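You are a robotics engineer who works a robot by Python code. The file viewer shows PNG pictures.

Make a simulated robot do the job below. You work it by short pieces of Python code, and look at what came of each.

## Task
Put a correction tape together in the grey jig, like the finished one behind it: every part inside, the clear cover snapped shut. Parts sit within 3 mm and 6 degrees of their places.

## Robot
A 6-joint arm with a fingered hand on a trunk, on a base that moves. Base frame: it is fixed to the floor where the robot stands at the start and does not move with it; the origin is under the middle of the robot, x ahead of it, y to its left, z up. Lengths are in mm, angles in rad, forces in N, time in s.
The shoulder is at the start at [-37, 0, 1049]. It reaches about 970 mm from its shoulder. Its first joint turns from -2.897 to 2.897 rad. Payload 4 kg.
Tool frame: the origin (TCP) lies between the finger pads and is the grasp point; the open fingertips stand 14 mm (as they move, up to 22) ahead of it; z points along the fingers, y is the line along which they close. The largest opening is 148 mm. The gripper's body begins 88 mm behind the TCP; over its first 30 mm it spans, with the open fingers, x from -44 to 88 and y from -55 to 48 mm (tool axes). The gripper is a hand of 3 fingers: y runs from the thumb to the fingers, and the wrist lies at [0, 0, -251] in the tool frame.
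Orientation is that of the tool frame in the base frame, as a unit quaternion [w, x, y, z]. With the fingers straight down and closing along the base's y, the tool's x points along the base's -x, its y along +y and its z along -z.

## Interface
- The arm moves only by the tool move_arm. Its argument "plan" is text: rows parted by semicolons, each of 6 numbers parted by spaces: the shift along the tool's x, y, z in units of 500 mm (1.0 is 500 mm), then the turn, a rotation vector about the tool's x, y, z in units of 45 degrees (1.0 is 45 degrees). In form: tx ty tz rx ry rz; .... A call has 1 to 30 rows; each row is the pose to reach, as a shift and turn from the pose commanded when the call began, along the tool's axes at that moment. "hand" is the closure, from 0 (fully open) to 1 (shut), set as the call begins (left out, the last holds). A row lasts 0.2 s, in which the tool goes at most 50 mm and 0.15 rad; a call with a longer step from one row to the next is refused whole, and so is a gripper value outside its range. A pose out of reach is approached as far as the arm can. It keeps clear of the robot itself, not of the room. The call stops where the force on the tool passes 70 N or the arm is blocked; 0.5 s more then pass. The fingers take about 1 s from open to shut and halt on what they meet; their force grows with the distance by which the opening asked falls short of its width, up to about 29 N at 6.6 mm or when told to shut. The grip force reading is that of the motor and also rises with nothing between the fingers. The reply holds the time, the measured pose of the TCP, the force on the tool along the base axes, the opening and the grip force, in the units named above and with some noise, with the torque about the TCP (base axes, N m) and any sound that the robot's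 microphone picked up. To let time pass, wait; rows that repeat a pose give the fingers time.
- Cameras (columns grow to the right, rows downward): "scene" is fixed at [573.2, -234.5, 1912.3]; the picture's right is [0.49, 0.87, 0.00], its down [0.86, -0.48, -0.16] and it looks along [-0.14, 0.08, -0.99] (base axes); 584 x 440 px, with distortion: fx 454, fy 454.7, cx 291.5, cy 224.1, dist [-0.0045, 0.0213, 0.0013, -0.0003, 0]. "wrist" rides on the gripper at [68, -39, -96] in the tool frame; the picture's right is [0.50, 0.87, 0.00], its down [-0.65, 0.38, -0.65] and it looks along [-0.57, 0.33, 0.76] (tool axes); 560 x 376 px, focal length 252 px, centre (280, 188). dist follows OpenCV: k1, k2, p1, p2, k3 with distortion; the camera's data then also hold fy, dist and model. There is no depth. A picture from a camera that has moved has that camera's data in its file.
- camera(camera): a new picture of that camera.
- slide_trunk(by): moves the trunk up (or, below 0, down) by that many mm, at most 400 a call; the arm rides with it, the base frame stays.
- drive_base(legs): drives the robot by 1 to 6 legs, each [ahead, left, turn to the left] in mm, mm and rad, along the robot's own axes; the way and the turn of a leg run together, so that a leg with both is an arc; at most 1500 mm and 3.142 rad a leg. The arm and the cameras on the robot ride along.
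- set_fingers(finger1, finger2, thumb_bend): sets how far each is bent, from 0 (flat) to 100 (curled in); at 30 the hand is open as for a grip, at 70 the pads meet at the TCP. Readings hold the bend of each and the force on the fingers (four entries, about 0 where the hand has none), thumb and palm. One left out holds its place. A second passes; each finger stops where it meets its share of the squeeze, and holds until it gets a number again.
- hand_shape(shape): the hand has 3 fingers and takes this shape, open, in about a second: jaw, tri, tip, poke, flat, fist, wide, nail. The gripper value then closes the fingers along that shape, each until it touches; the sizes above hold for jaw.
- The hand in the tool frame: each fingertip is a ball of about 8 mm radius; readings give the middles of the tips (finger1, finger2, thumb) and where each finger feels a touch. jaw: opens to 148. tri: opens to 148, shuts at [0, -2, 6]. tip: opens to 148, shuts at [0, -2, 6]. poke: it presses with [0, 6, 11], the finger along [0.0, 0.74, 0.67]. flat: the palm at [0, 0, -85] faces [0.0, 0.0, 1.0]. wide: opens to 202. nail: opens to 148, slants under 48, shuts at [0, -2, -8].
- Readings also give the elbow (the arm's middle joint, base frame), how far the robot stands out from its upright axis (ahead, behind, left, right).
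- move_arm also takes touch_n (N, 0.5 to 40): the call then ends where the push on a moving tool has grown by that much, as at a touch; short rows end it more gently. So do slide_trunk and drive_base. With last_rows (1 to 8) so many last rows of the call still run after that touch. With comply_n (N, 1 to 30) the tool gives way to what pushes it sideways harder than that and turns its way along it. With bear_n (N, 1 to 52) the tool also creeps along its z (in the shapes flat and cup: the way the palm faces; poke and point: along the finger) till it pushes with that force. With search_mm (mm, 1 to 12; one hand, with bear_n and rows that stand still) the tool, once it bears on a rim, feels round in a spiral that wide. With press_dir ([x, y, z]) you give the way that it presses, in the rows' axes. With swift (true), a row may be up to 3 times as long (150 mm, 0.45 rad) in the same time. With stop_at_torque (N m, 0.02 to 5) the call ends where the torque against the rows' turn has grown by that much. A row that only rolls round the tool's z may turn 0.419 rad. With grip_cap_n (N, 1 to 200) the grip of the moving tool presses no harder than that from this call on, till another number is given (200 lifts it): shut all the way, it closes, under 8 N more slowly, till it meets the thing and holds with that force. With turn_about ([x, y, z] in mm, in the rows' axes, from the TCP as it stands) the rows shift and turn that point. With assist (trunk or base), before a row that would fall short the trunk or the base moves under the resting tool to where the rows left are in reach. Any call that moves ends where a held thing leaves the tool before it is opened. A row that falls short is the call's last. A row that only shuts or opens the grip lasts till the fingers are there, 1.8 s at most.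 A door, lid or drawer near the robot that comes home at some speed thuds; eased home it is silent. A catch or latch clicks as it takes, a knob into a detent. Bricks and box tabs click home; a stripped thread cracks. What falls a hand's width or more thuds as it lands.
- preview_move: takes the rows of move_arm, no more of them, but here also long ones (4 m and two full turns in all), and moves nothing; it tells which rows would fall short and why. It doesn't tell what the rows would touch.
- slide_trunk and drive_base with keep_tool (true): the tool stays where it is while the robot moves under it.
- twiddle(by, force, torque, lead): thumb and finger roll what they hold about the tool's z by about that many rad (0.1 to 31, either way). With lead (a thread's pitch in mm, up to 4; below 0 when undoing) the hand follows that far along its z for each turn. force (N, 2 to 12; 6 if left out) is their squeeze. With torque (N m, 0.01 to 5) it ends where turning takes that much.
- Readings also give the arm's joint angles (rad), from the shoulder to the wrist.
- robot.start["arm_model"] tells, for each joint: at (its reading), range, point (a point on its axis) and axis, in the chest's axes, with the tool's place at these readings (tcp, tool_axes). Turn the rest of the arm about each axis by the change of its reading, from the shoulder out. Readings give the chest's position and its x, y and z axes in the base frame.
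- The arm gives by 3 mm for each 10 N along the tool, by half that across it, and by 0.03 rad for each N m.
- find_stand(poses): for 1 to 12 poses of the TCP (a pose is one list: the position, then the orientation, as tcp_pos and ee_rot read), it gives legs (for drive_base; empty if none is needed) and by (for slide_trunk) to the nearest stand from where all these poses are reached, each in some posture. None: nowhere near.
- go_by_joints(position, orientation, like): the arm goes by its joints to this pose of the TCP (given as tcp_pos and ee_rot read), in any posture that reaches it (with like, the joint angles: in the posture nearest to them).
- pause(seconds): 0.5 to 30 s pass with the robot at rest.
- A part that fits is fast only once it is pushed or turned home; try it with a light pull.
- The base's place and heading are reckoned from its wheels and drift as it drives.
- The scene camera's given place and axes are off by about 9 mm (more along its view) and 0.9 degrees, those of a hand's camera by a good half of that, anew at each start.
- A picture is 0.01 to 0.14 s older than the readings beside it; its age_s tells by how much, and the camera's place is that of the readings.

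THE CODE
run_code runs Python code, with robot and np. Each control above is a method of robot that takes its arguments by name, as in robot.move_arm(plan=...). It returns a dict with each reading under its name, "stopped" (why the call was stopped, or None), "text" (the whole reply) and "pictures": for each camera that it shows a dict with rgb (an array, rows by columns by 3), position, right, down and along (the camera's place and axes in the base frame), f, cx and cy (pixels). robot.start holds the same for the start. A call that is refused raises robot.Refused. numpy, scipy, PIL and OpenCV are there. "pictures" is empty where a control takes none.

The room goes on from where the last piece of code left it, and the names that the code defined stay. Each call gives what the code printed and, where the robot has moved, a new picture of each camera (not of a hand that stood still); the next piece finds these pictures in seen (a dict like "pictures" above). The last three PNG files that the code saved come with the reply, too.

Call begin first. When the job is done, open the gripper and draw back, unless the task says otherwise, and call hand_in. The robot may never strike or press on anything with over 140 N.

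Request:
begin()

```text
The code runs in /workdir/runs/start0.
time_s: 0.0
tcp_pos: [105.8, -435.0, 1083.5]
ee_rot: [0.0, 0.001, 1.0, 0.0]
ft_force: [-1.2, -0.1, -0.3]
torque: [0.03, 0.0, -0.01]
gripper_width: 147.9
gripper_force: 0.0
shape: jaw
bend: [30.0, 30.0, 30.0]
finger forces: [0.1, 0.1, 0.0, 0.0, 0.0, 0.0]
fingertips: [[71.2, 41.8, 5.2], [-70.9, 41.2, 6.1], [-0.1, -82.6, 5.9]]
joint angles: [1.368, 0.169, 0.0, 1.672, 0.185, 1.269, -2.991]
elbow: [46.4, -99.5, 1403.5]
trunk travel left (down, up): [-200.0, 117.0]
robot x, y, heading: [0.1, 1.5, -0.0]
stands out: [260.0, 309.0, 356.0, 526.0]
chest position: [-67.2, 0.5, 1053.3]
chest axes: [[0.9839, 0.0, -0.1789], [0.0, 1.0, 0.0], [0.1789, 0.0, 0.9839]]
at 0 s; pictures: scene, wrist
```

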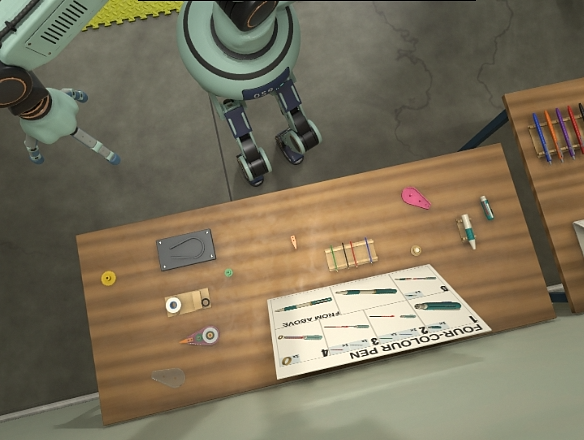

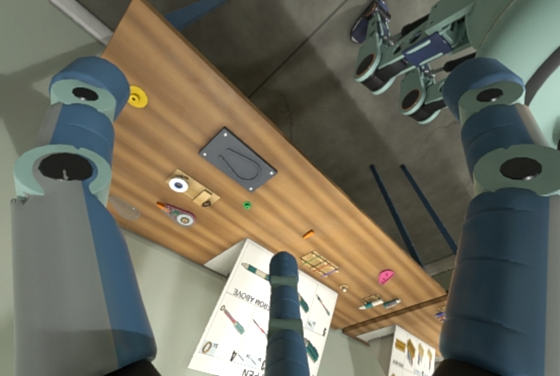

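```python
from PIL import Image
import cv2
print({k:v for k,v in robot.start.items() if k not in ('pictures','text')})
for k,p in robot.start['pictures'].items():
    print(k,{a:b for a,b in p.items() if a!='rgb'})
s=robot.start['pictures']['scene']['rgb']
Image.fromarray(s[200:430,60:330]).resize((1350,1150),Image.LANCZOS).save('a.png')
Image.fromarray(s[130:400,280:584]).resize((1216,1080),Image.LANCZOS).save('b.png')
w=robot.start['pictures']['wrist']['rgb']
Image.fromarray(w[60:300,100:420]).resize((1280,960),Image.LANCZOS).save('c.png')
```

```text
{'stopped': None, 'time_s': 0.0, 'tcp_pos': [105.8, -435.0, 1083.5], 'ee_rot': [0.0, 0.001, 1.0, 0.0], 'ft_force': [-1.2, -0.1, -0.3], 'torque': [0.03, 0.0, -0.01], 'gripper_width': 147.9, 'gripper_force': 0.0, 'shape': 'jaw', 'bend': [30.0, 30.0, 30.0], 'finger forces': [0.1, 0.1, 0.0, 0.0, 0.0, 0.0], 'fingertips': [[71.2, 41.8, 5.2], [-70.9, 41.2, 6.1], [-0.1, -82.6, 5.9]], 'joint angles': [1.368, 0.169, 0.0, 1.672, 0.185, 1.269, -2.991], 'elbow': [46.4, -99.5, 1403.5], 'trunk travel left (down, up)': [-200.0, 117.0], 'robot x, y, heading': [0.1, 1.5, -0.0], 'stands out': [260.0, 309.0, 356.0, 526.0], 'chest position': [-67.2, 0.5, 1053.3], 'chest axes': [[0.9839, 0.0, -0.1789], [0.0, 1.0, 0.0], [0.1789, 0.0, 0.9839]], 'arm_model': {'at': [1.36816, 0.16947, 0.0, 1.6715, 0.18535, 1.26885, -2.99167], 'range': [[-2.86234, 2.86234], [-1.46608, 2.05949], [0.0, 0.0], [0.03491, 2.56563], [-2.86234, 2.86234], [-2.00713, 2.00713], [-3.00197, 3.00197]], 'point': [[30.0, 0.0, -167.5], [30.0, 0.0, 0.0], [33.8, -18.6, 110.7], [50.3, -98.6, 362.6], [73.8, -212.9, 369.8], [119.3, -434.8, 307.1], [131.9, -434.8, 238.2]], 'axis': [[0.0, 0.0, -1.0], [0.9795, 0.2013, 0.0], [0.0, 0.0, 0.0], [0.9795, 0.2013, 0.0], [0.194, -0.944, -0.2668],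 [0.9727, 0.1497, 0.1776], [0.1796, 0.0, -0.9837]], 'slides': [False, False, False, False, False, False, False], 'tcp': [164.4, -434.8, 60.5], 'tool_axes': [[-0.9837, -0.0003, -0.1796], [-0.0003, 1.0, -0.0001], [0.1796, 0.0, -0.9837]]}}
scene {'position': array([ 573.2, -234.5, 1912.3]), 'right': array([0.4872, 0.8733, 0.    ]), 'down': array([ 0.8624, -0.4811, -0.1573]), 'along': array([-0.1374,  0.0766, -0.9875]), 'f': 454.0, 'cx': 291.5, 'cy': 224.1, 'fy': 454.7, 'dist': array([-0.0045,  0.0213,  0.0013, -0.0003,  0.    ]), 'model': 'radial', 'age_s': 0.065}
wrist {'position': array([  37. , -474.7, 1179. ]), 'right': array([-5.007e-01,  8.657e-01,  3.000e-04]), 'down': array([0.654 , 0.378 , 0.6553]), 'along': array([ 0.5672,  0.3283, -0.7553]), 'f': 251.7, 'cx': 280.0, 'cy': 188.0, 'age_s': 0.028}
at 0 s; pictures: a.png, b.png, c.png
```

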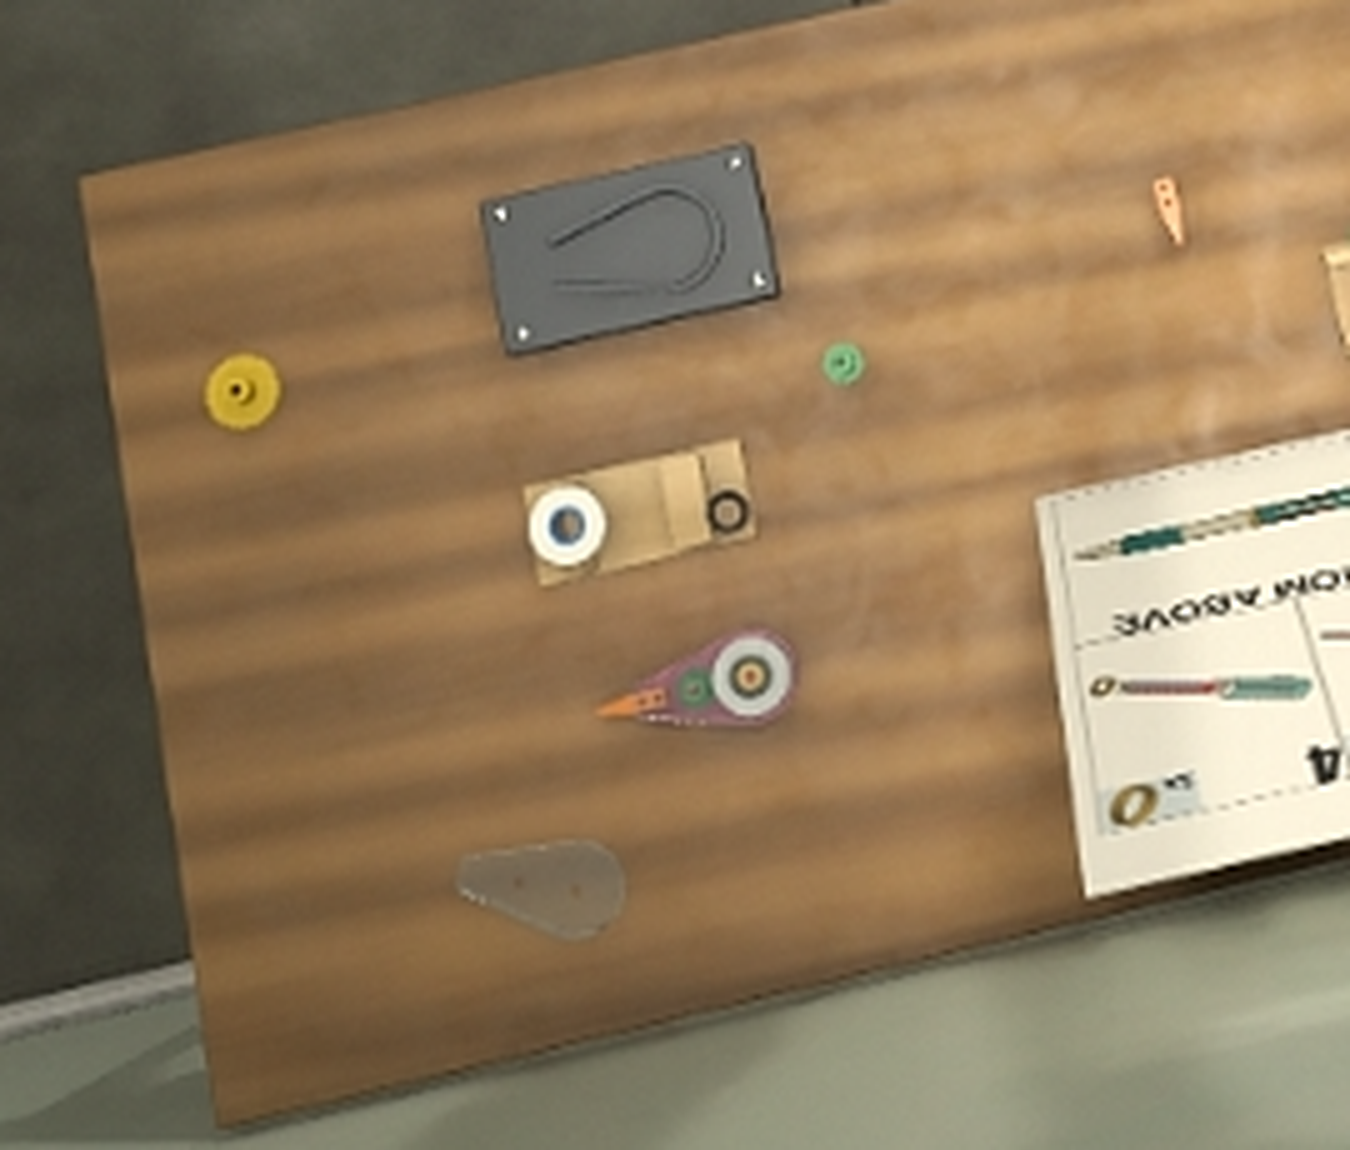

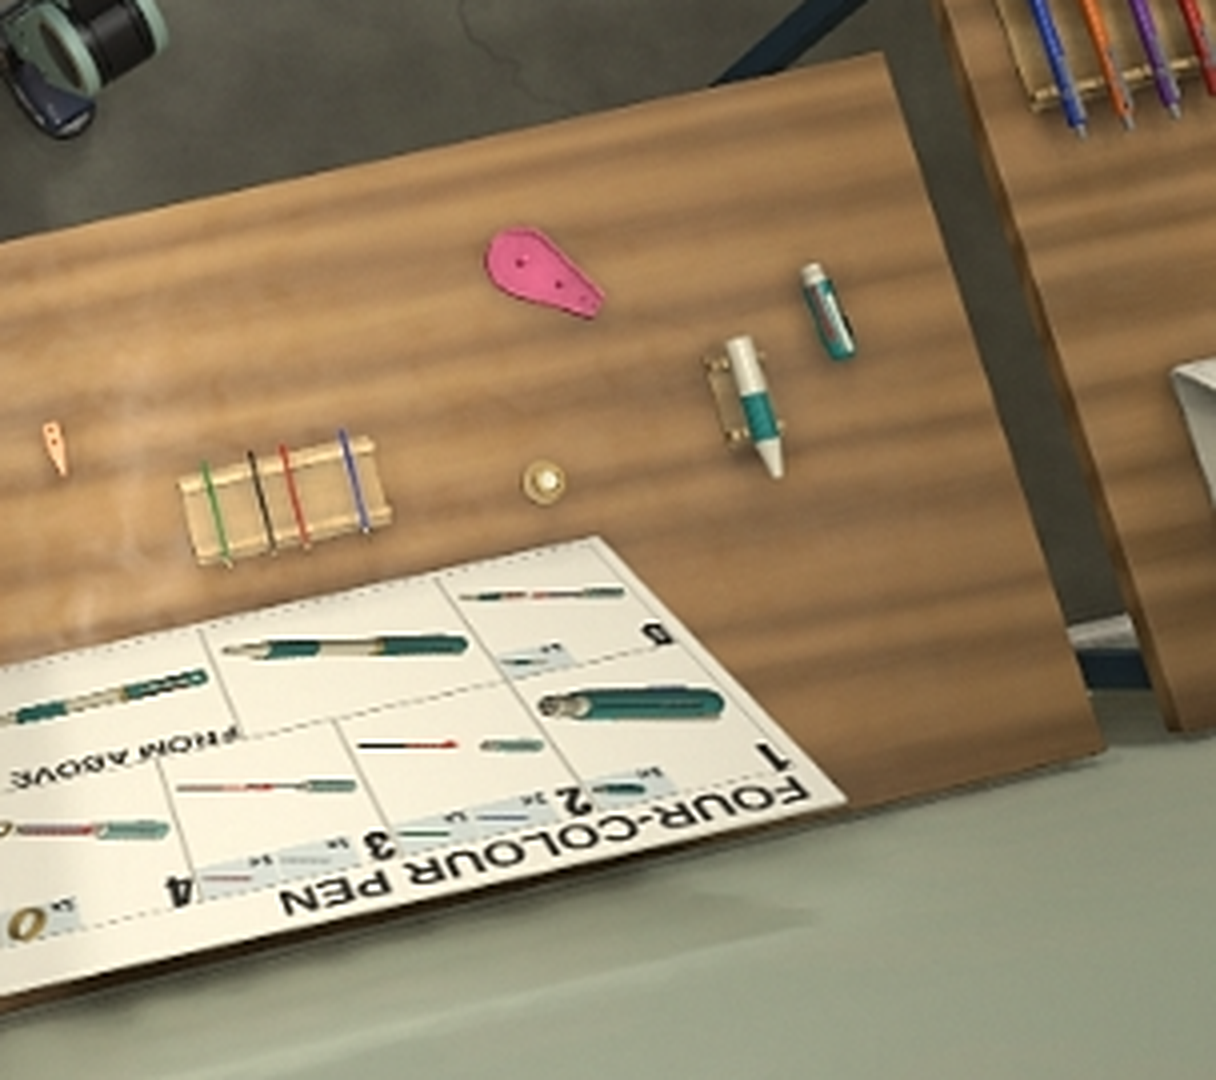

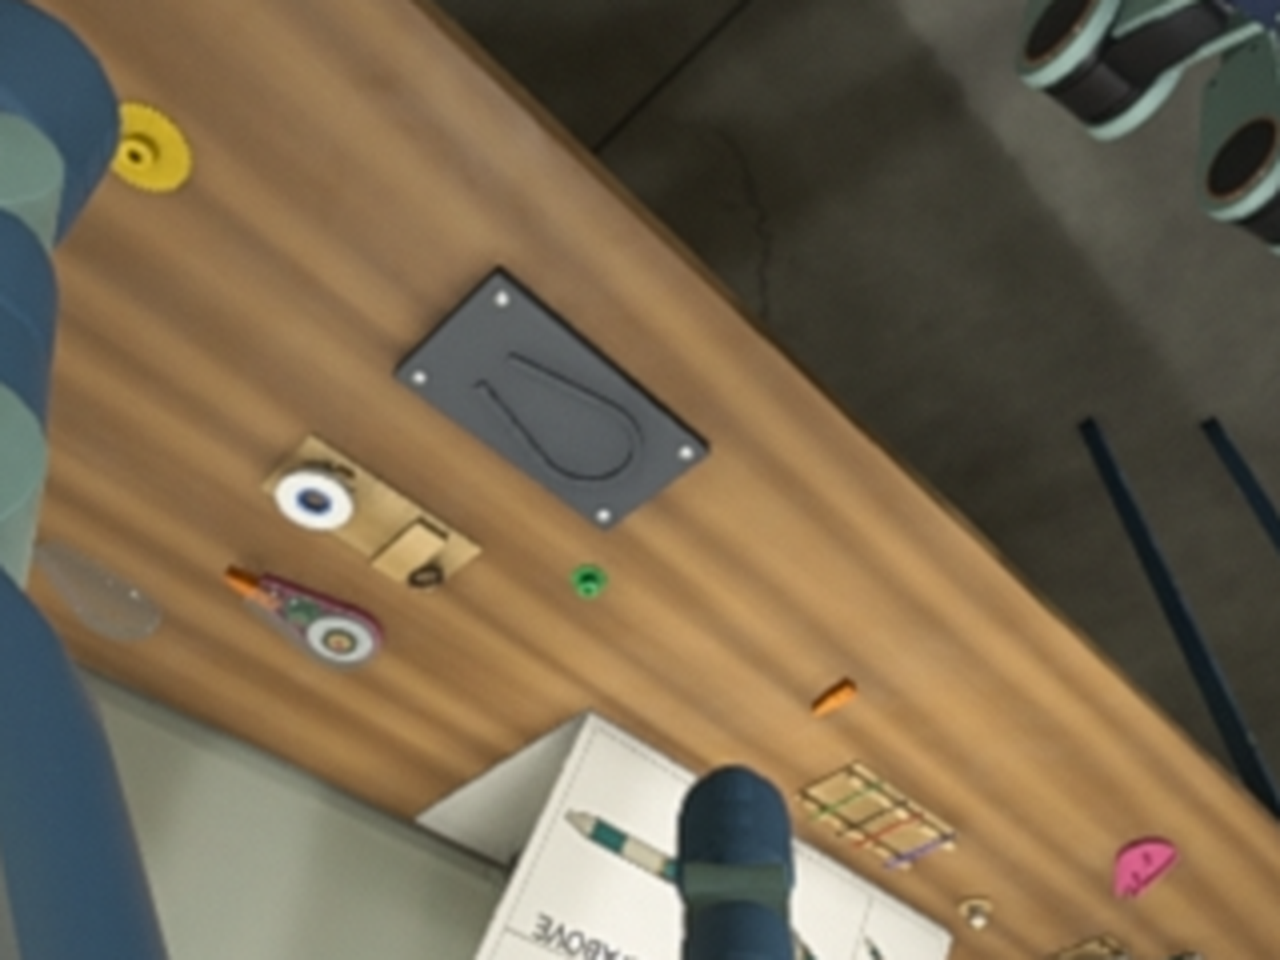

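```python
from scipy.spatial.transform import Rotation as Rot
np.set_printoptions(precision=2,suppress=True,linewidth=150)
def ray(p,u,v):
    if 'dist' in p and p['dist'] is not None:
        K=np.array([[p['f'],0,p['cx']],[0,p.get('fy',p['f']),p['cy']],[0,0,1.]])
        x,y=cv2.undistortPoints(np.array([[[u,v]]],float),K,np.array(p['dist'],float))[0,0]
    else:
        x,y=(u-p['cx'])/p['f'],(v-p['cy'])/p['f']
    d=np.array(p['along'])+x*np.array(p['right'])+y*np.array(p['down'])
    return np.array(p['position'],float),d/np.linalg.norm(d)
def onz(p,u,v,z):
    o,d=ray(p,u,v); return o+d*(z-o[2])/d[2]
def tri(obs):
    A=np.zeros((3,3));b=np.zeros(3);R=[]
    for p,u,v in obs:
        o,d=ray(p,u,v);M=np.eye(3)-np.outer(d,d);A+=M;b+=M@o;R.append((o,M))
    X=np.linalg.solve(A,b)
    return X,[round(float(np.linalg.norm(M@(X-o))),1) for o,M in R]
def proj(p,X):
    X=np.atleast_2d(X)-np.array(p['position'])
    x=X@np.array(p['right']);y=X@np.array(p['down']);z=X@np.array(p['along'])
    x=x/z;y=y/z
    if 'dist' in p and p['dist'] is not None:
        k1,k2,p1,p2,k3=p['dist'];r2=x*x+y*y;f=1+k1*r2+k2*r2**2+k3*r2**3
        x,y=x*f+2*p1*x*y+p2*(r2+2*x*x),y*f+p1*(r2+2*y*y)+2*p2*x*y
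    return np.stack([p['cx']+p['f']*x,p['cy']+p.get('fy',p['f'])*y],1)
S0=robot.start['pictures']['scene'];W0=robot.start['pictures']['wrist']
sa=lambda x,y:(60+x/5-.5,200+y/5-.5)
sb=lambda x,y:(280+x/4-.5,130+y/4-.5)
wc=lambda x,y:(100+x/4-.5,60+y/4-.5)
P={'scr1':(sa(502,214),wc(502,298)),'scr2':(sa(736,162),wc(686,453)),'scr3':(sa(759,279),wc(604,516)),'scr4':(sa(523,333),wc(419,377)),
'yellow':(sa(236,390),wc(134,156)),'green':(sa(841,362),wc(589,583)),'spool':(sa(566,525),wc(313,499)),'ring':(sa(727,511),wc(425,576)),
'fin':(sa(749,677),wc(339,641)),'tip':(sa(1168,205),wc(836,696)),'pink':(sb(540,272),wc(1143,865)),'cover':(sa(560,888),wc(110,600))}
for k,(a,b) in P.items(): print(k,*tri([(S0,*a),(W0,*b)]))
for n,uv in dict(c1=(76,236),c2=(501,143),c3=(556,317),c4=(103,426)).items(): print(n,onz(S0,*uv,750))
```

```text
scr1 [ 288.83 -454.23  762.47] [6.9, 6.9]
scr2 [ 323.03 -338.2   766.31] [6.6, 6.6]
scr3 [ 382.37 -355.81  766.8 ] [6.1, 6.1]
scr4 [ 348.84 -472.48  763.12] [6.1, 6.1]
yellow [ 304.58 -612.84  759.07] [5.5, 5.5]
green [ 438.69 -339.38  760.99] [6.4, 6.4]
spool [ 445.81 -495.46  769.9 ] [5.4, 5.4]
ring [ 477.64 -423.9   763.85] [5.4, 5.4]
fin [ 554.72 -451.06  766.25] [5.3, 5.3]
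tip [ 449.12 -157.65  764.1 ] [5.7, 5.7]
pink [503.67 171.43 761.28] [5.3, 5.3]
cover [ 599.23 -579.86  756.58] [5.0, 5.0]
c1 [ 167.37 -644.93  750.  ]
c2 [492.52 451.08 750.  ]
c3 [939.8  320.47 750.  ]
c4 [ 619.84 -781.83  750.  ]
at 0 s; pictures: none, as the robot has not moved
```

```python
def Rdown(yaw):
    # yaw: direction (deg, base frame) of tool y (thumb->fingers)
    a=np.radians(yaw); y=np.array([np.cos(a),np.sin(a),0]); z=np.array([0,0,-1.]); x=np.cross(y,z)
    return np.stack([x,y,z],1)
def q_of(R):
    q=Rot.from_matrix(R).as_quat(); return [float(q[3]),float(q[0]),float(q[1]),float(q[2])]
def R_of(q): return Rot.from_quat([q[1],q[2],q[3],q[0]]).as_matrix()
pts=dict(jig=(336,-405),yellow=(305,-613),green=(439,-339),spool=(446,-495),ring=(478,-424),fin=(555,-451),tip=(449,-158),pink=(504,171),cover=(599,-580))
def fs(names,yaw=0,z=765):
    r=robot.find_stand(poses=[[*pts[n],z]+q_of(Rdown(yaw)) for n in names]); return r['text']
print(fs(list(pts)))
print(fs([n for n in pts if n!='pink']))
print(fs([n for n in pts if n!='cover']))
for n in pts: print(n,fs([n]))
```

```text
legs: [[150.0, -225.0, 0.0]]
by: 0.0
legs: [[150.0, -225.0, 0.0]]
by: 0.0
legs: [[150.0, -75.0, 0.0]]
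by: 0.0
jig legs: []
by: 0.0
yellow legs: [[0.0, -150.0, 0.0]]
by: 0.0
green legs: []
by: 0.0
spool legs: [[75.0, -75.0, 0.0]]
by: 0.0
ring legs: [[75.0, -75.0, 0.0]]
by: 0.0
fin legs: [[150.0, -75.0, 0.0]]
by: 0.0
tip legs: []
by: 0.0
pink legs: []
by: 0.0
cover legs: [[150.0, -300.0, 0.0]]
by: 0.0
at 0 s; pictures: scene, wrist
```

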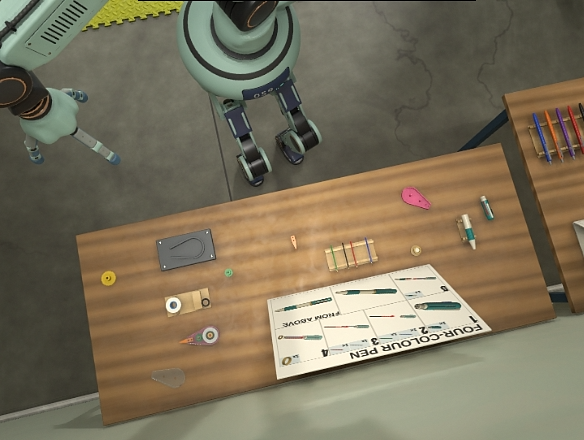

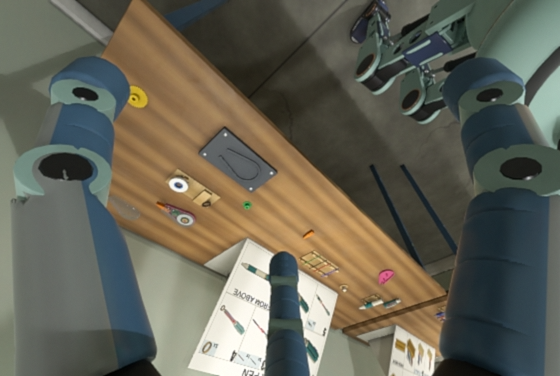

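```python
last=dict(robot.start)
def upd(r):
    global last
    if 'tcp_pos' in r: last=r
    return r
def pose(): return np.array(last['tcp_pos'],float),R_of(last['ee_rot'])
def brief(r=None):
    r=r or last
    R=R_of(r['ee_rot'])
    print('t',r['time_s'],'pos',r['tcp_pos'],'yaw %.1f'%np.degrees(np.arctan2(R[1,1],R[0,1])),'z',R[:,2].round(3).tolist(),'F',r['ft_force'],'w',r['gripper_width'],'gf',r['gripper_force'],'stop',r['stopped'],'snd',[ (k,r[k]) for k in r if 'sound' in k or 'heard' in k])
def fing(r=None):
    r=r or last
    print(r['shape'],'w',r['gripper_width'],'bend',r['bend'],'tips',r['fingertips'],'ff',r['finger forces'],[(k,r[k]) for k in r if 'touch' in k])
Z='0 0 0 0 0 0'
def hand(h,n=5,**kw): return upd(robot.move_arm(plan=';'.join([Z]*n),hand=h,**kw))
for sh in ['nail','tip','tri','jaw']:
    upd(robot.hand_shape(shape=sh)); fing()
    for h in ([0.3,0.5,0.6,0.7,0.75,0.8,0.85,0.9,0.95,1.0] if sh in('nail','tip') else [0.3,0.6,0.8,1.0]):
        r=hand(h,3); print(h,end=' '); fing()
        if sh=='nail' and h in(0.7,0.9): Image.fromarray(r['pictures']['wrist']['rgb']).resize((1120,752),Image.LANCZOS).save(f'n{h}.png')
print(r['text']); print(r.keys())
```

```text
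nail w 147.9 bend [30.0, 30.0, 30.0] tips [[71.2, 41.8, 5.2], [-70.9, 41.2, 6.1], [-0.1, -82.6, 5.9]] ff [0.0, 0.0, 0.0, 0.0, 0.1, 0.0] []
0.3 nail w 100.2 bend [42.0, 42.0, 44.0] tips [[51.7, 29.3, 6.0], [-52.4, 30.1, 6.1], [0.6, -60.2, 6.6]] ff [0.0, 0.0, 0.0, 0.0, 0.0, 0.0] []
0.5 nail w 73.1 bend [50.0, 50.0, 50.0] tips [[38.8, 21.1, 6.1], [-38.3, 22.0, 6.0], [-0.3, -44.1, 5.6]] ff [0.1, 0.1, 0.1, 0.0, 0.0, 0.0] []
0.6 nail w 56.7 bend [56.0, 56.0, 47.0] tips [[32.0, 17.9, -1.8], [-31.7, 18.4, -2.2], [0.0, -37.8, -1.1]] ff [0.0, 0.1, 0.0, 0.1, 0.0, 0.0] []
0.7 nail w 46.9 bend [62.0, 62.0, 50.0] tips [[25.8, 15.1, -9.6], [-26.0, 14.9, -9.1], [0.5, -29.7, -9.1]] ff [0.0, 0.1, 0.0, 0.1, 0.1, 0.0] []
Traceback (most recent call last):
  File "code4", line 21, in <module>
    if sh=='nail' and h in(0.7,0.9): Image.fromarray(r['pictures']['wrist']['rgb']).resize((1120,752),Image.LANCZOS).save(f'n{h}.png')
                                                     ~~~~~~~~~~~~~^^^^^^^^^
KeyError: 'wrist'
at 7 s; pictures: scene, wrist
```

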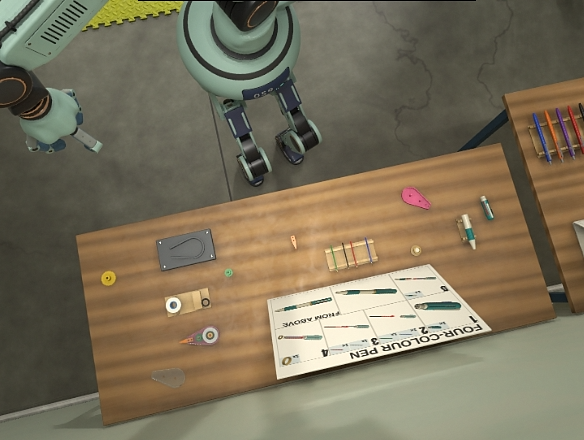

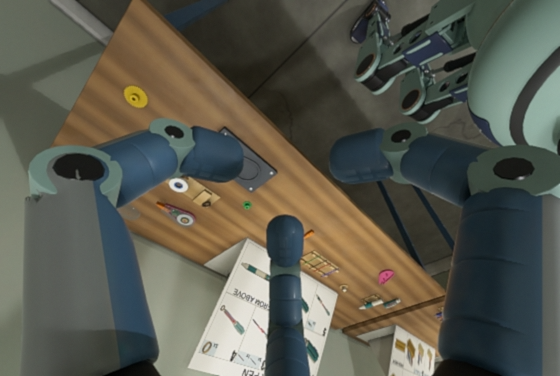

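```python
def cam(c='wrist'):
    r=robot.camera(camera=c); upd(r); p=dict(r['pictures'][c]); 
    p['tcp']=np.array(last['tcp_pos'],float); p['R']=R_of(last['ee_rot']); p['tips']=last.get('fingertips'); return p
def show(p,name,box=None,s=2):
    im=p['rgb'] if isinstance(p,dict) else p
    if box: im=im[box[1]:box[3],box[0]:box[2]]
    Image.fromarray(im).resize((int(im.shape[1]*s),int(im.shape[0]*s)),Image.BICUBIC).save(name)
r=robot.camera(camera='wrist'); print(r['text']); print(r.keys())
ims=[]
for h in [0.75,0.8,0.85,0.9,0.95,1.0]:
    r=hand(h,3); print(h,end=' '); fing()
    if h in(0.8,1.0): ims.append(cam()['rgb'])
print(r['text'])
for sh in ['tip','tri','jaw']:
    upd(robot.hand_shape(shape=sh)); fing()
    for h in [0.6,0.8,0.9,1.0]:
        r=hand(h,4); print(h,end=' '); fing()
        if h in(0.8,1.0) and sh!='tri': ims.append(cam()['rgb'])
show(np.vstack([np.hstack(ims[i:i+2]) for i in (0,2,4)]),'a.png',s=1.2)
```

```text
taken
dict_keys(['stopped', 'text', 'taken', 'pictures'])
0.75 nail w 35.5 bend [65.0, 65.0, 53.0] tips [[22.1, 13.2, -8.0], [-22.3, 12.9, -7.9], [0.4, -25.9, -8.6]] ff [0.0, 0.0, 0.1, 0.0, 0.1, 0.0] []
0.8 nail w 27.7 bend [68.0, 68.0, 55.0] tips [[18.5, 10.5, -9.5], [-18.3, 9.8, -8.7], [-0.1, -22.1, -8.1]] ff [0.0, 0.1, 0.1, 0.0, 0.1, 0.0] []
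0.85 nail w 19.7 bend [71.0, 71.0, 58.0] tips [[14.8, 9.8, -9.2], [-14.4, 8.8, -8.5], [-0.6, -18.1, -7.5]] ff [0.1, 0.0, 0.0, 0.1, 0.1, 0.0] []
0.9 nail w 14.1 bend [72.0, 72.0, 59.0] tips [[12.7, 7.5, -7.7], [-12.5, 6.8, -7.2], [-0.4, -14.8, -7.8]] ff [0.1, 0.0, 0.1, 0.0, 0.0, 0.0] []
0.95 nail w 7.4 bend [73.0, 73.0, 61.0] tips [[10.2, 4.5, -8.1], [-10.5, 5.5, -8.3], [0.0, -12.4, -8.3]] ff [0.0, 0.0, 0.0, 0.0, 0.1, 0.1] []
1.0 nail w 0.1 bend [75.0, 75.0, 84.0] tips [[6.0, 3.9, -9.4], [-5.4, 3.7, -8.2], [1.7, -5.3, -9.2]] ff [0.0, 0.0, 0.0, 0.0, 0.0, 0.1] []
time_s: 13.9
tcp_pos: [105.8, -435.0, 1083.5]
ee_rot: [0.0, 0.001, 1.0, 0.0]
ft_force: [-0.1, -0.7, -1.9]
mean force: [-0.02, 0.17, 0.07]
torque: [-0.02, 0.0, -0.02]
gripper_width: 0.1
gripper_force: 29.1
shape: nail
bend: [75.0, 75.0, 84.0]
finger forces: [0.0, 0.0, 0.0, 0.0, 0.0, 0.1]
fingertips: [[6.0, 3.9, -9.4], [-5.4, 3.7, -8.2], [1.7, -5.3, -9.2]]
joint angles: [1.368, 0.169, 0.0, 1.672, 0.185, 1.269, -2.991]
elbow: [46.4, -99.5, 1403.5]
joints allow a turn about the tool's z of: [5.934, 0.0]
trunk travel left (down, up): [-200.0, 117.0]
robot x, y, heading: [0.1, 1.5, -0.0]
stands out: [260.0, 309.0, 356.0, 496.0]
chest position: [-67.2, 0.5, 1053.3]
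chest axes: [[0.9839, 0.0, -0.1789], [0.0, 1.0, 0.0], [0.1789, 0.0, 0.9839]]
tip w 141.7 bend [32.0, 32.0, 33.0] tips [[68.6, 39.2, 6.8], [-68.6, 38.6, 7.1], [-0.2, -76.3, 8.6]] ff [0.1, 0.1, 0.0, 0.0, 0.0, 0.0] []
0.6 tip w 58.3 bend [54.0, 54.0, 54.0] tips [[31.9, 18.9, 6.4], [-31.8, 18.9, 5.7], [1.0, -38.5, 5.9]] ff [0.0, 0.0, 0.1, 0.0, 0.0, 0.1] []
0.8 tip w 28.4 bend [62.0, 62.0, 62.0] tips [[18.9, 10.9, 6.0], [-20.2, 11.0, 6.3], [0.2, -23.2, 5.7]] ff [0.1, 0.1, 0.0, 0.0, 0.1, 0.0] []
0.9 tip w 13.4 bend [67.0, 66.0, 66.0] tips [[13.7, 6.7, 6.3], [-13.1, 7.8, 5.9], [0.0, -14.9, 5.5]] ff [0.0, 0.0, 0.0, 0.1, 0.0, 0.0] []
1.0 tip w 0.0 bend [71.0, 71.0, 70.0] tips [[4.7, 2.5, 5.9], [-5.0, 2.5, 6.8], [0.1, -5.1, 6.6]] ff [0.0, 0.0, 0.0, 0.0, 0.0, 0.1] []
tri w 139.2 bend [34.0, 33.0, 32.0] tips [[63.0, 37.0, 8.7], [-65.8, 38.2, 9.3], [0.4, -77.7, 8.2]] ff [0.0, 0.0, 0.1, 0.1, 0.0, 0.0] []
0.6 tri w 59.2 bend [54.0, 54.0, 54.0] tips [[32.8, 18.7, 5.9], [-32.1, 18.1, 5.9], [-0.5, -37.0, 6.0]] ff [0.0, 0.0, 0.1, 0.0, 0.1, 0.1] []
0.8 tri w 30.3 bend [62.0, 63.0, 62.0] tips [[18.9, 10.7, 6.5], [-18.9, 11.2, 6.3], [0.7, -22.5, 6.5]] ff [0.1, 0.0, 0.0, 0.1, 0.1, 0.0] []
0.9 tri w 13.9 bend [67.0, 66.0, 66.0] tips [[12.1, 6.8, 6.6], [-12.9, 6.2, 7.1], [-0.9, -15.5, 6.2]] ff [0.1, 0.1, 0.1, 0.0, 0.1, 0.0] []
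1.0 tri w 0.0 bend [71.0, 71.0, 70.0] tips [[5.8, 3.3, 6.0], [-5.1, 3.1, 5.7], [0.0, -6.1, 4.7]] ff [0.0, 0.0, 0.0, 0.0, 0.0, 0.0] []
jaw w 138.5 bend [35.0, 32.0, 33.0] tips [[63.8, 36.1, 8.8], [-67.4, 39.6, 8.5], [-0.1, -76.1, 8.4]] ff [0.1, 0.0, 0.0, 0.0, 0.0, 0.0] []
0.6 jaw w 58.2 bend [54.0, 54.0, 54.0] tips [[31.9, 19.1, 6.4], [-33.4, 18.4, 6.2], [-0.4, -37.7, 6.6]] ff [0.1, 0.1, 0.1, 0.0, 0.1, 0.1] []
0.8 jaw w 29.6 bend [62.0, 62.0, 62.0] tips [[20.1, 11.0, 5.7], [-18.6, 10.5, 5.4], [0.0, -22.6, 6.2]] ff [0.0, 0.0, 0.1, 0.0, 0.0, 0.1] []
0.9 jaw w 14.4 bend [66.0, 66.0, 66.0] tips [[12.6, 6.3, 6.0], [-12.7, 7.3, 5.6], [0.3, -13.5, 5.6]] ff [0.1, 0.0, 0.0, 0.0, 0.1, 0.0] []
1.0 jaw w 0.0 bend [71.0, 71.0, 70.0] tips [[5.1, 3.2, 5.1], [-5.0, 4.2, 5.4], [0.5, -5.3, 5.0]] ff [0.0, 0.1, 0.1, 0.0, 0.0, 0.0] []
at 39 s; pictures: scene, wrist, a.png
```

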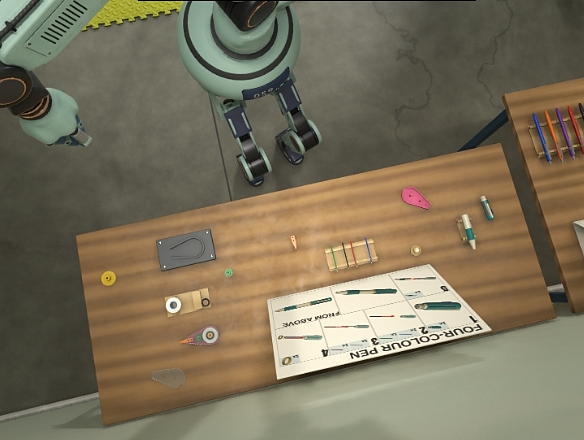

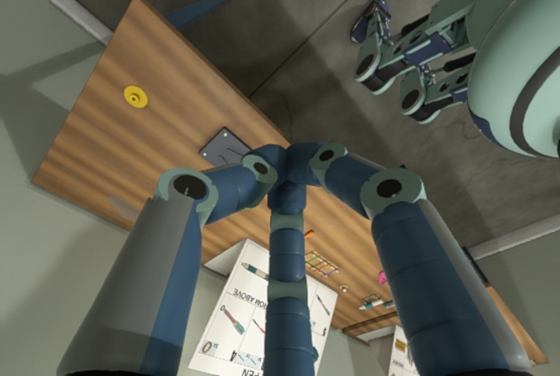

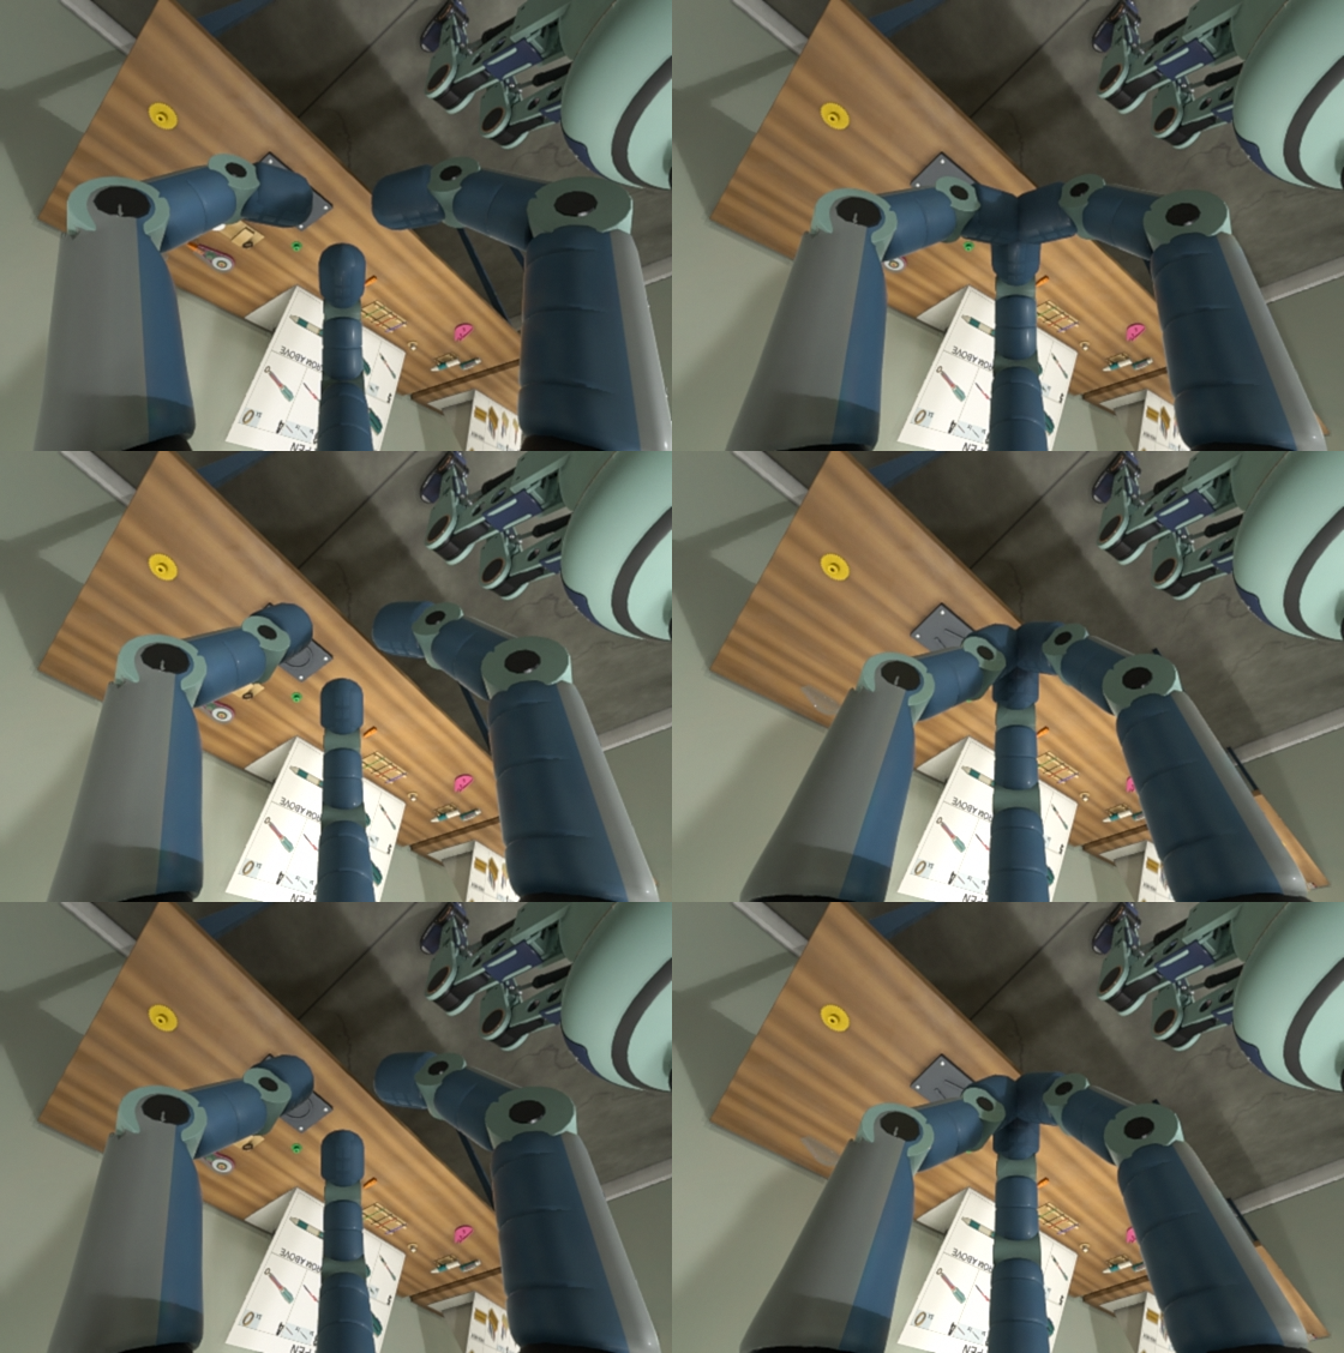

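```python
upd(robot.hand_shape(shape='jaw')); hand(0,5)
show(S0,'a.png',(150,0,350,200),5)
w=seen['wrist']; show(w,'b.png',(320,0,560,200),5)
for z in (0,100,400,600,700,800,900): print(z,onz(S0,255,186,z),onz(S0,268,94,z),onz(S0,178,40,z),onz(S0,301,40,z))
```

```text
0 [  84.74 -142.83    0.  ] [-258.15  108.85    0.  ] [-687.54 -124.27    0.  ] [-414.22  366.02    0.  ]
100 [ 110.28 -147.62  100.  ] [-214.67   90.9   100.  ] [-621.61 -130.03  100.  ] [-362.58  334.62  100.  ]
400 [ 186.91 -162.    400.  ] [-84.25  37.03 400.  ] [-423.82 -147.33  400.  ] [-207.68  240.41  400.  ]
600 [ 238.   -171.59  600.  ] [  2.7    1.12 600.  ] [-291.97 -158.85  600.  ] [-104.41  177.6   600.  ]
700 [ 263.54 -176.38  700.  ] [ 46.17 -16.83 700.  ] [-226.04 -164.62  700.  ] [-52.77 146.2  700.  ]
800 [ 289.08 -181.18  800.  ] [ 89.64 -34.79 800.  ] [-160.11 -170.38  800.  ] [ -1.14 114.8  800.  ]
900 [ 314.63 -185.97  900.  ] [133.12 -52.74 900.  ] [ -94.19 -176.15  900.  ] [ 50.5  83.4 900. ]
at 41 s; pictures: scene, wrist, a.png, b.png
```

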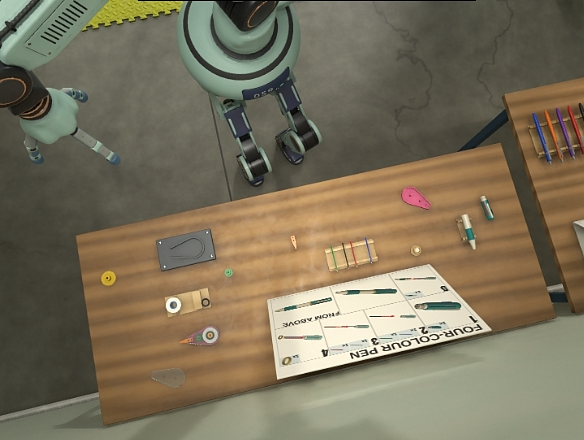

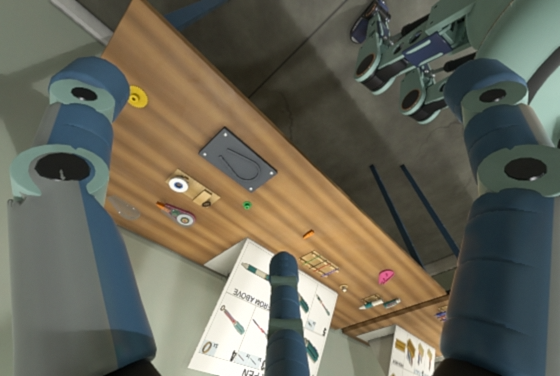

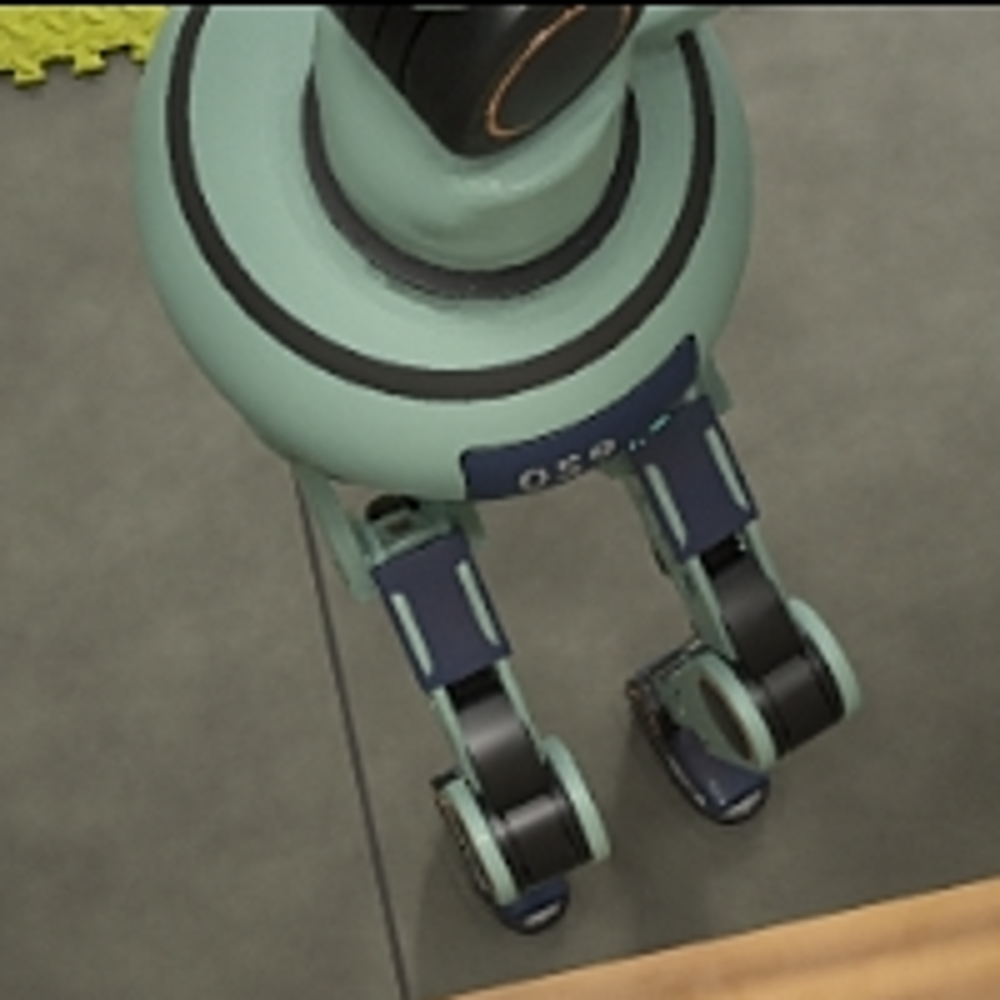

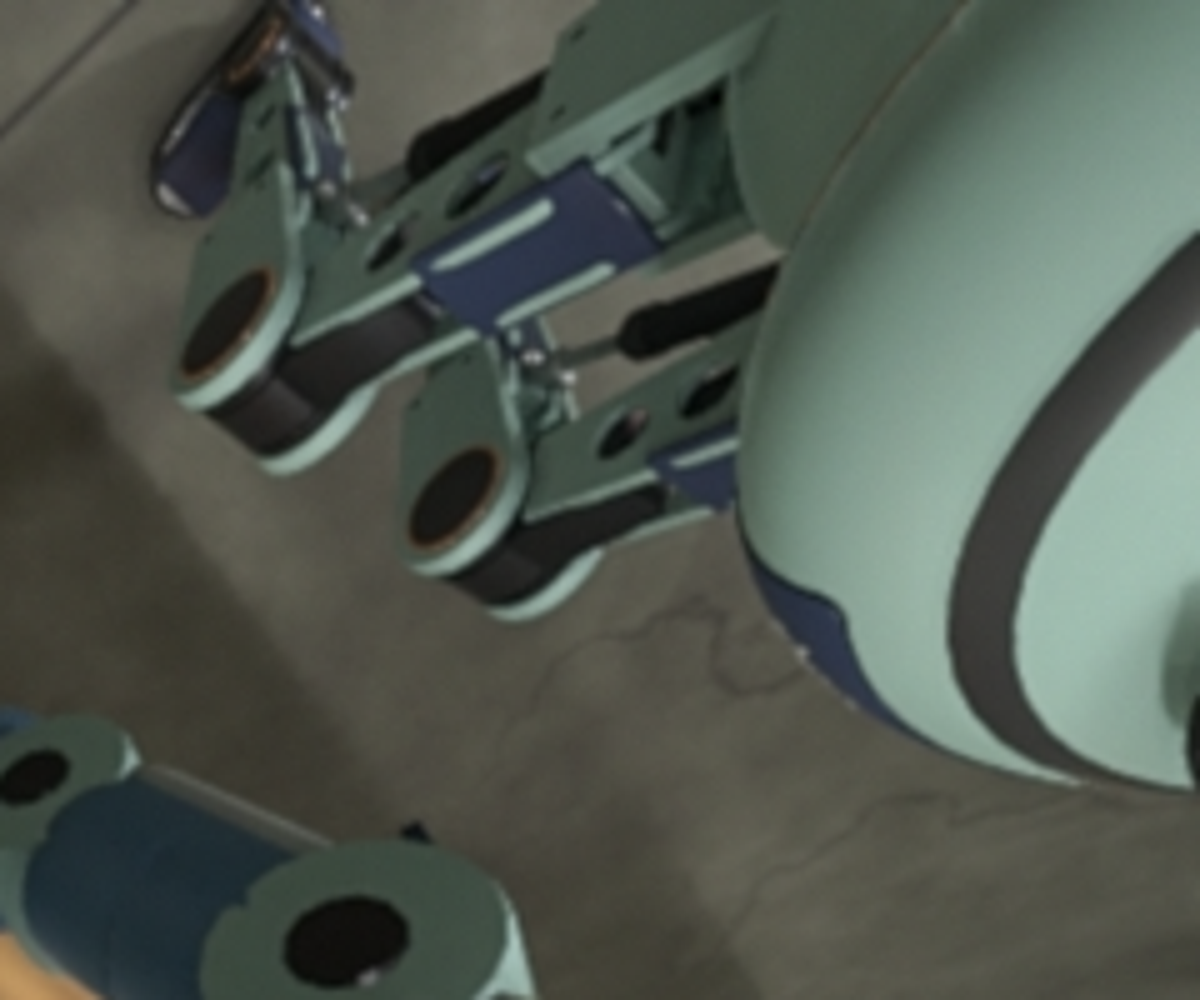

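```python
r=upd(robot.drive_base(legs=[[0,0,-0.288],[130,-200,0]])); print(r['text'])
```

```text
time_s: 44.9
tcp_pos: [44.1, -677.4, 1084.6]
ee_rot: [0.0, 0.146, 0.989, 0.0]
ft_force: [-0.8, 0.6, -0.4]
torque: [-0.01, 0.03, 0.02]
gripper_width: 147.2
gripper_force: 0.0
shape: jaw
bend: [30.0, 30.0, 30.0]
finger forces: [0.0, 0.0, 0.1, 0.1, 0.0, 0.0]
fingertips: [[70.0, 40.8, 5.9], [-71.5, 41.4, 6.3], [0.1, -82.1, 5.8]]
joint angles: [1.368, 0.169, 0.0, 1.672, 0.185, 1.269, -2.991]
elbow: [84.9, -338.2, 1403.7]
trunk travel left (down, up): [-200.0, 117.0]
robot x, y, heading: [67.0, -230.8, -0.292]
stands out: [260.0, 309.0, 355.0, 526.0]
chest position: [3.1, -212.2, 1053.1]
chest axes: [[0.9418, -0.2845, -0.179], [0.2892, 0.9573, 0.0002], [0.1713, -0.052, 0.9838]]
at 45 s; pictures: scene, wrist
```

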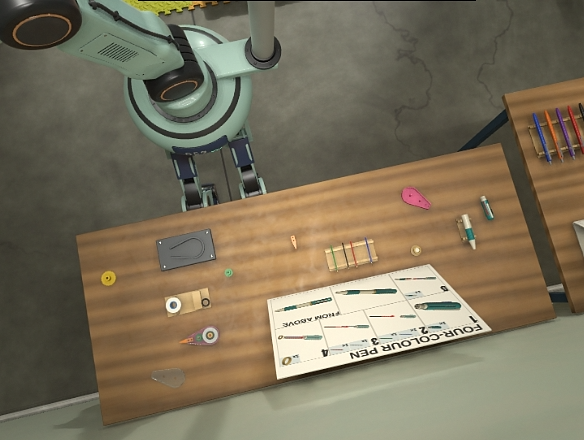

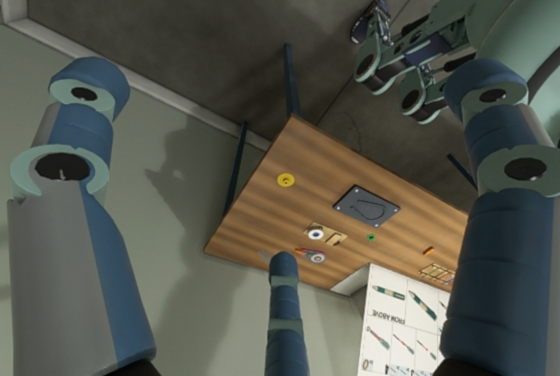

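```python
def mkrows(way,step=40,srad=0.13):
    p0,R0=pose(); rows=[]; pa,Ra=p0,R0
    for pb,Rb in way:
        pb=np.array(pb,float); rv=Rot.from_matrix(Ra.T@Rb).as_rotvec()
        n=max(1,int(np.ceil(max(np.linalg.norm(pb-pa)/step,np.linalg.norm(rv)/srad))))
        for i in range(1,n+1):
            p=pa+(pb-pa)*i/n; R=Ra@Rot.from_rotvec(rv*i/n).as_matrix()
            rows.append(np.r_[R0.T@(p-p0)/500,Rot.from_matrix(R0.T@R).as_rotvec()/(np.pi/4)])
        pa,Ra=pb,Rb
    return rows
def fmt(rows): return ';'.join(' '.join('%.6f'%v for v in r) for r in rows)
def go(p,R=None,step=40,srad=0.13,fix=0,**kw):
    if R is None: R=pose()[1]
    elif np.isscalar(R): R=Rdown(R)
    p=np.array(p,float)
    while True:
        rows=mkrows([(p,R)],step,srad)
        r=upd(robot.move_arm(plan=fmt(rows[:30]),**kw))
        if r['stopped'] or len(rows)<=30: break
    for i in range(fix):
        if r['stopped']: break
        if np.linalg.norm(pose()[0]-p)<0.25 and Rot.from_matrix(pose()[1].T@R).magnitude()<0.002: break
        r=upd(robot.move_arm(plan=fmt(mkrows([(p,R)])*2)))
    if r['stopped']: print('STOP',r['stopped'])
    return r
def prev(p,R):
    if np.isscalar(R): R=Rdown(R)
    return robot.preview_move(plan=fmt(mkrows([(p,R)],80,0.3)))['text']
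print(prev([330,-480,1000],0))
go([300,-520,1030],20); brief()
go([340,-405,900],-16.5,fix=1); brief(); print(last['joint angles'])
V=[cam()]; show(V[-1],'a.png')
```

```text
every row is in reach
fingertips at the last pose, as now bent (base frame): [[370.0, -410.0, 994.0], [370.0, -552.0, 994.0], [247.0, -481.0, 993.0]]
t 46.9 pos [298.6, -519.6, 1028.9] yaw 20.0 z [-0.001, -0.004, -1.0] F [-0.7, -0.5, -1.2] w 147.2 gf 0.0 stop None snd []
t 49.1 pos [338.9, -404.9, 901.4] yaw -16.4 z [0.005, 0.004, -1.0] F [0.7, -0.4, 0.1] w 147.2 gf 0.1 stop None snd []
[0.269, 0.049, 0.0, 2.274, 0.086, 0.644, -0.342]
at 49 s; pictures: scene, wrist, a.png
```

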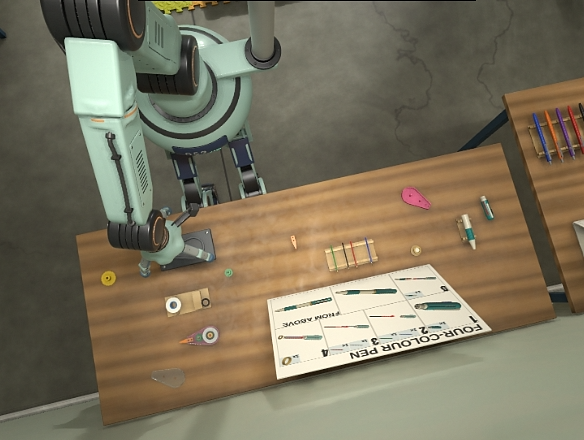

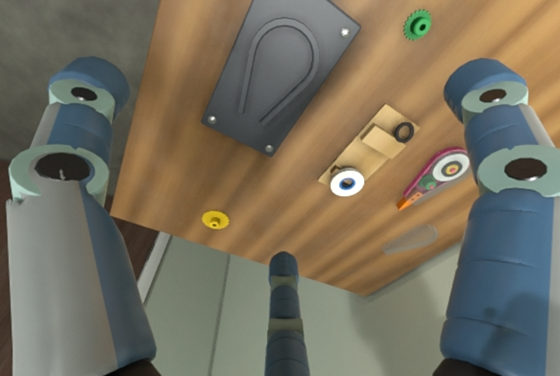

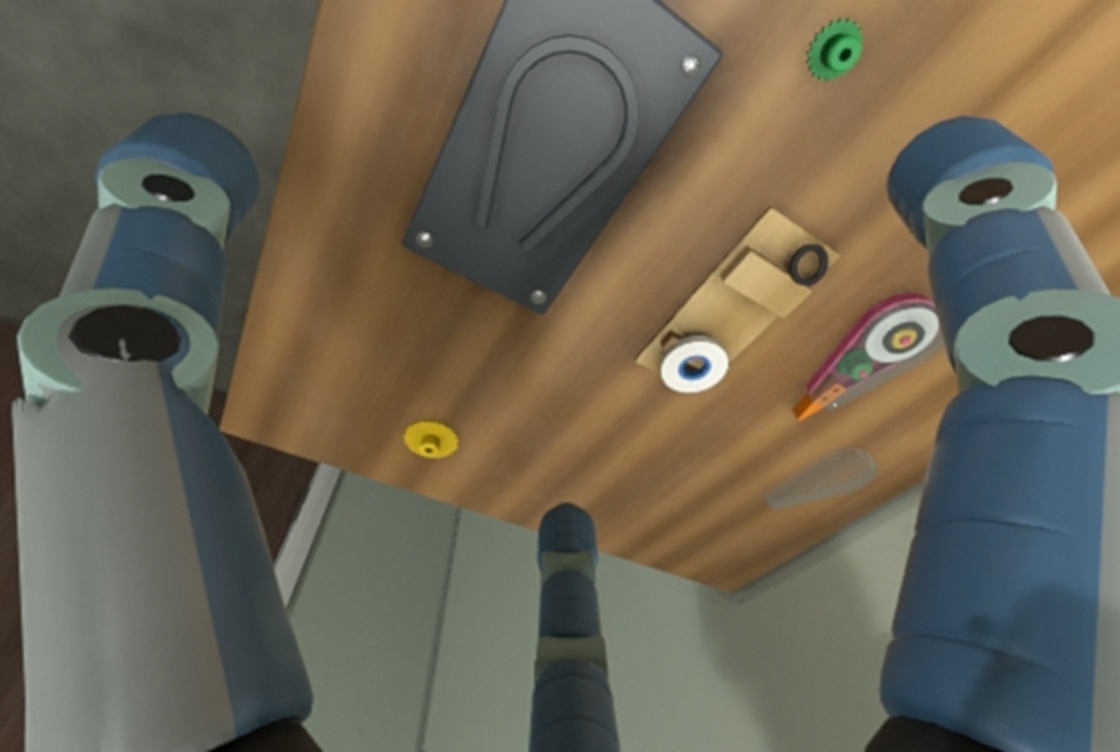

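```python
go([540,-450,880],-16.5); 
go([550,-450,808],-16.5); brief(); V.append(cam()); show(V[-1],'a.png',(170,50,400,230),5)
go([550,-450,808],60); brief(); V.append(cam()); show(V[-1],'b.png',(170,50,400,230),5)
go([550,-450,808],-90); brief(); V.append(cam()); show(V[-1],'c.png',(170,50,400,230),5)
```

```text
t 51.5 pos [550.2, -446.6, 810.5] yaw -17.0 z [-0.001, 0.004, -1.0] F [0.1, -0.2, 0.4] w 147.2 gf 0.0 stop None snd []
t 54.1 pos [550.8, -451.3, 804.5] yaw 60.2 z [-0.001, -0.004, -1.0] F [0.5, -0.7, 0.2] w 147.2 gf 0.0 stop None snd []
t 58.7 pos [549.9, -451.4, 808.0] yaw -90.2 z [0.0, -0.0, -1.0] F [-0.7, -0.3, 0.1] w 147.2 gf 0.1 stop None snd []
at 59 s; pictures: scene, wrist, a.png, b.png, c.png
```

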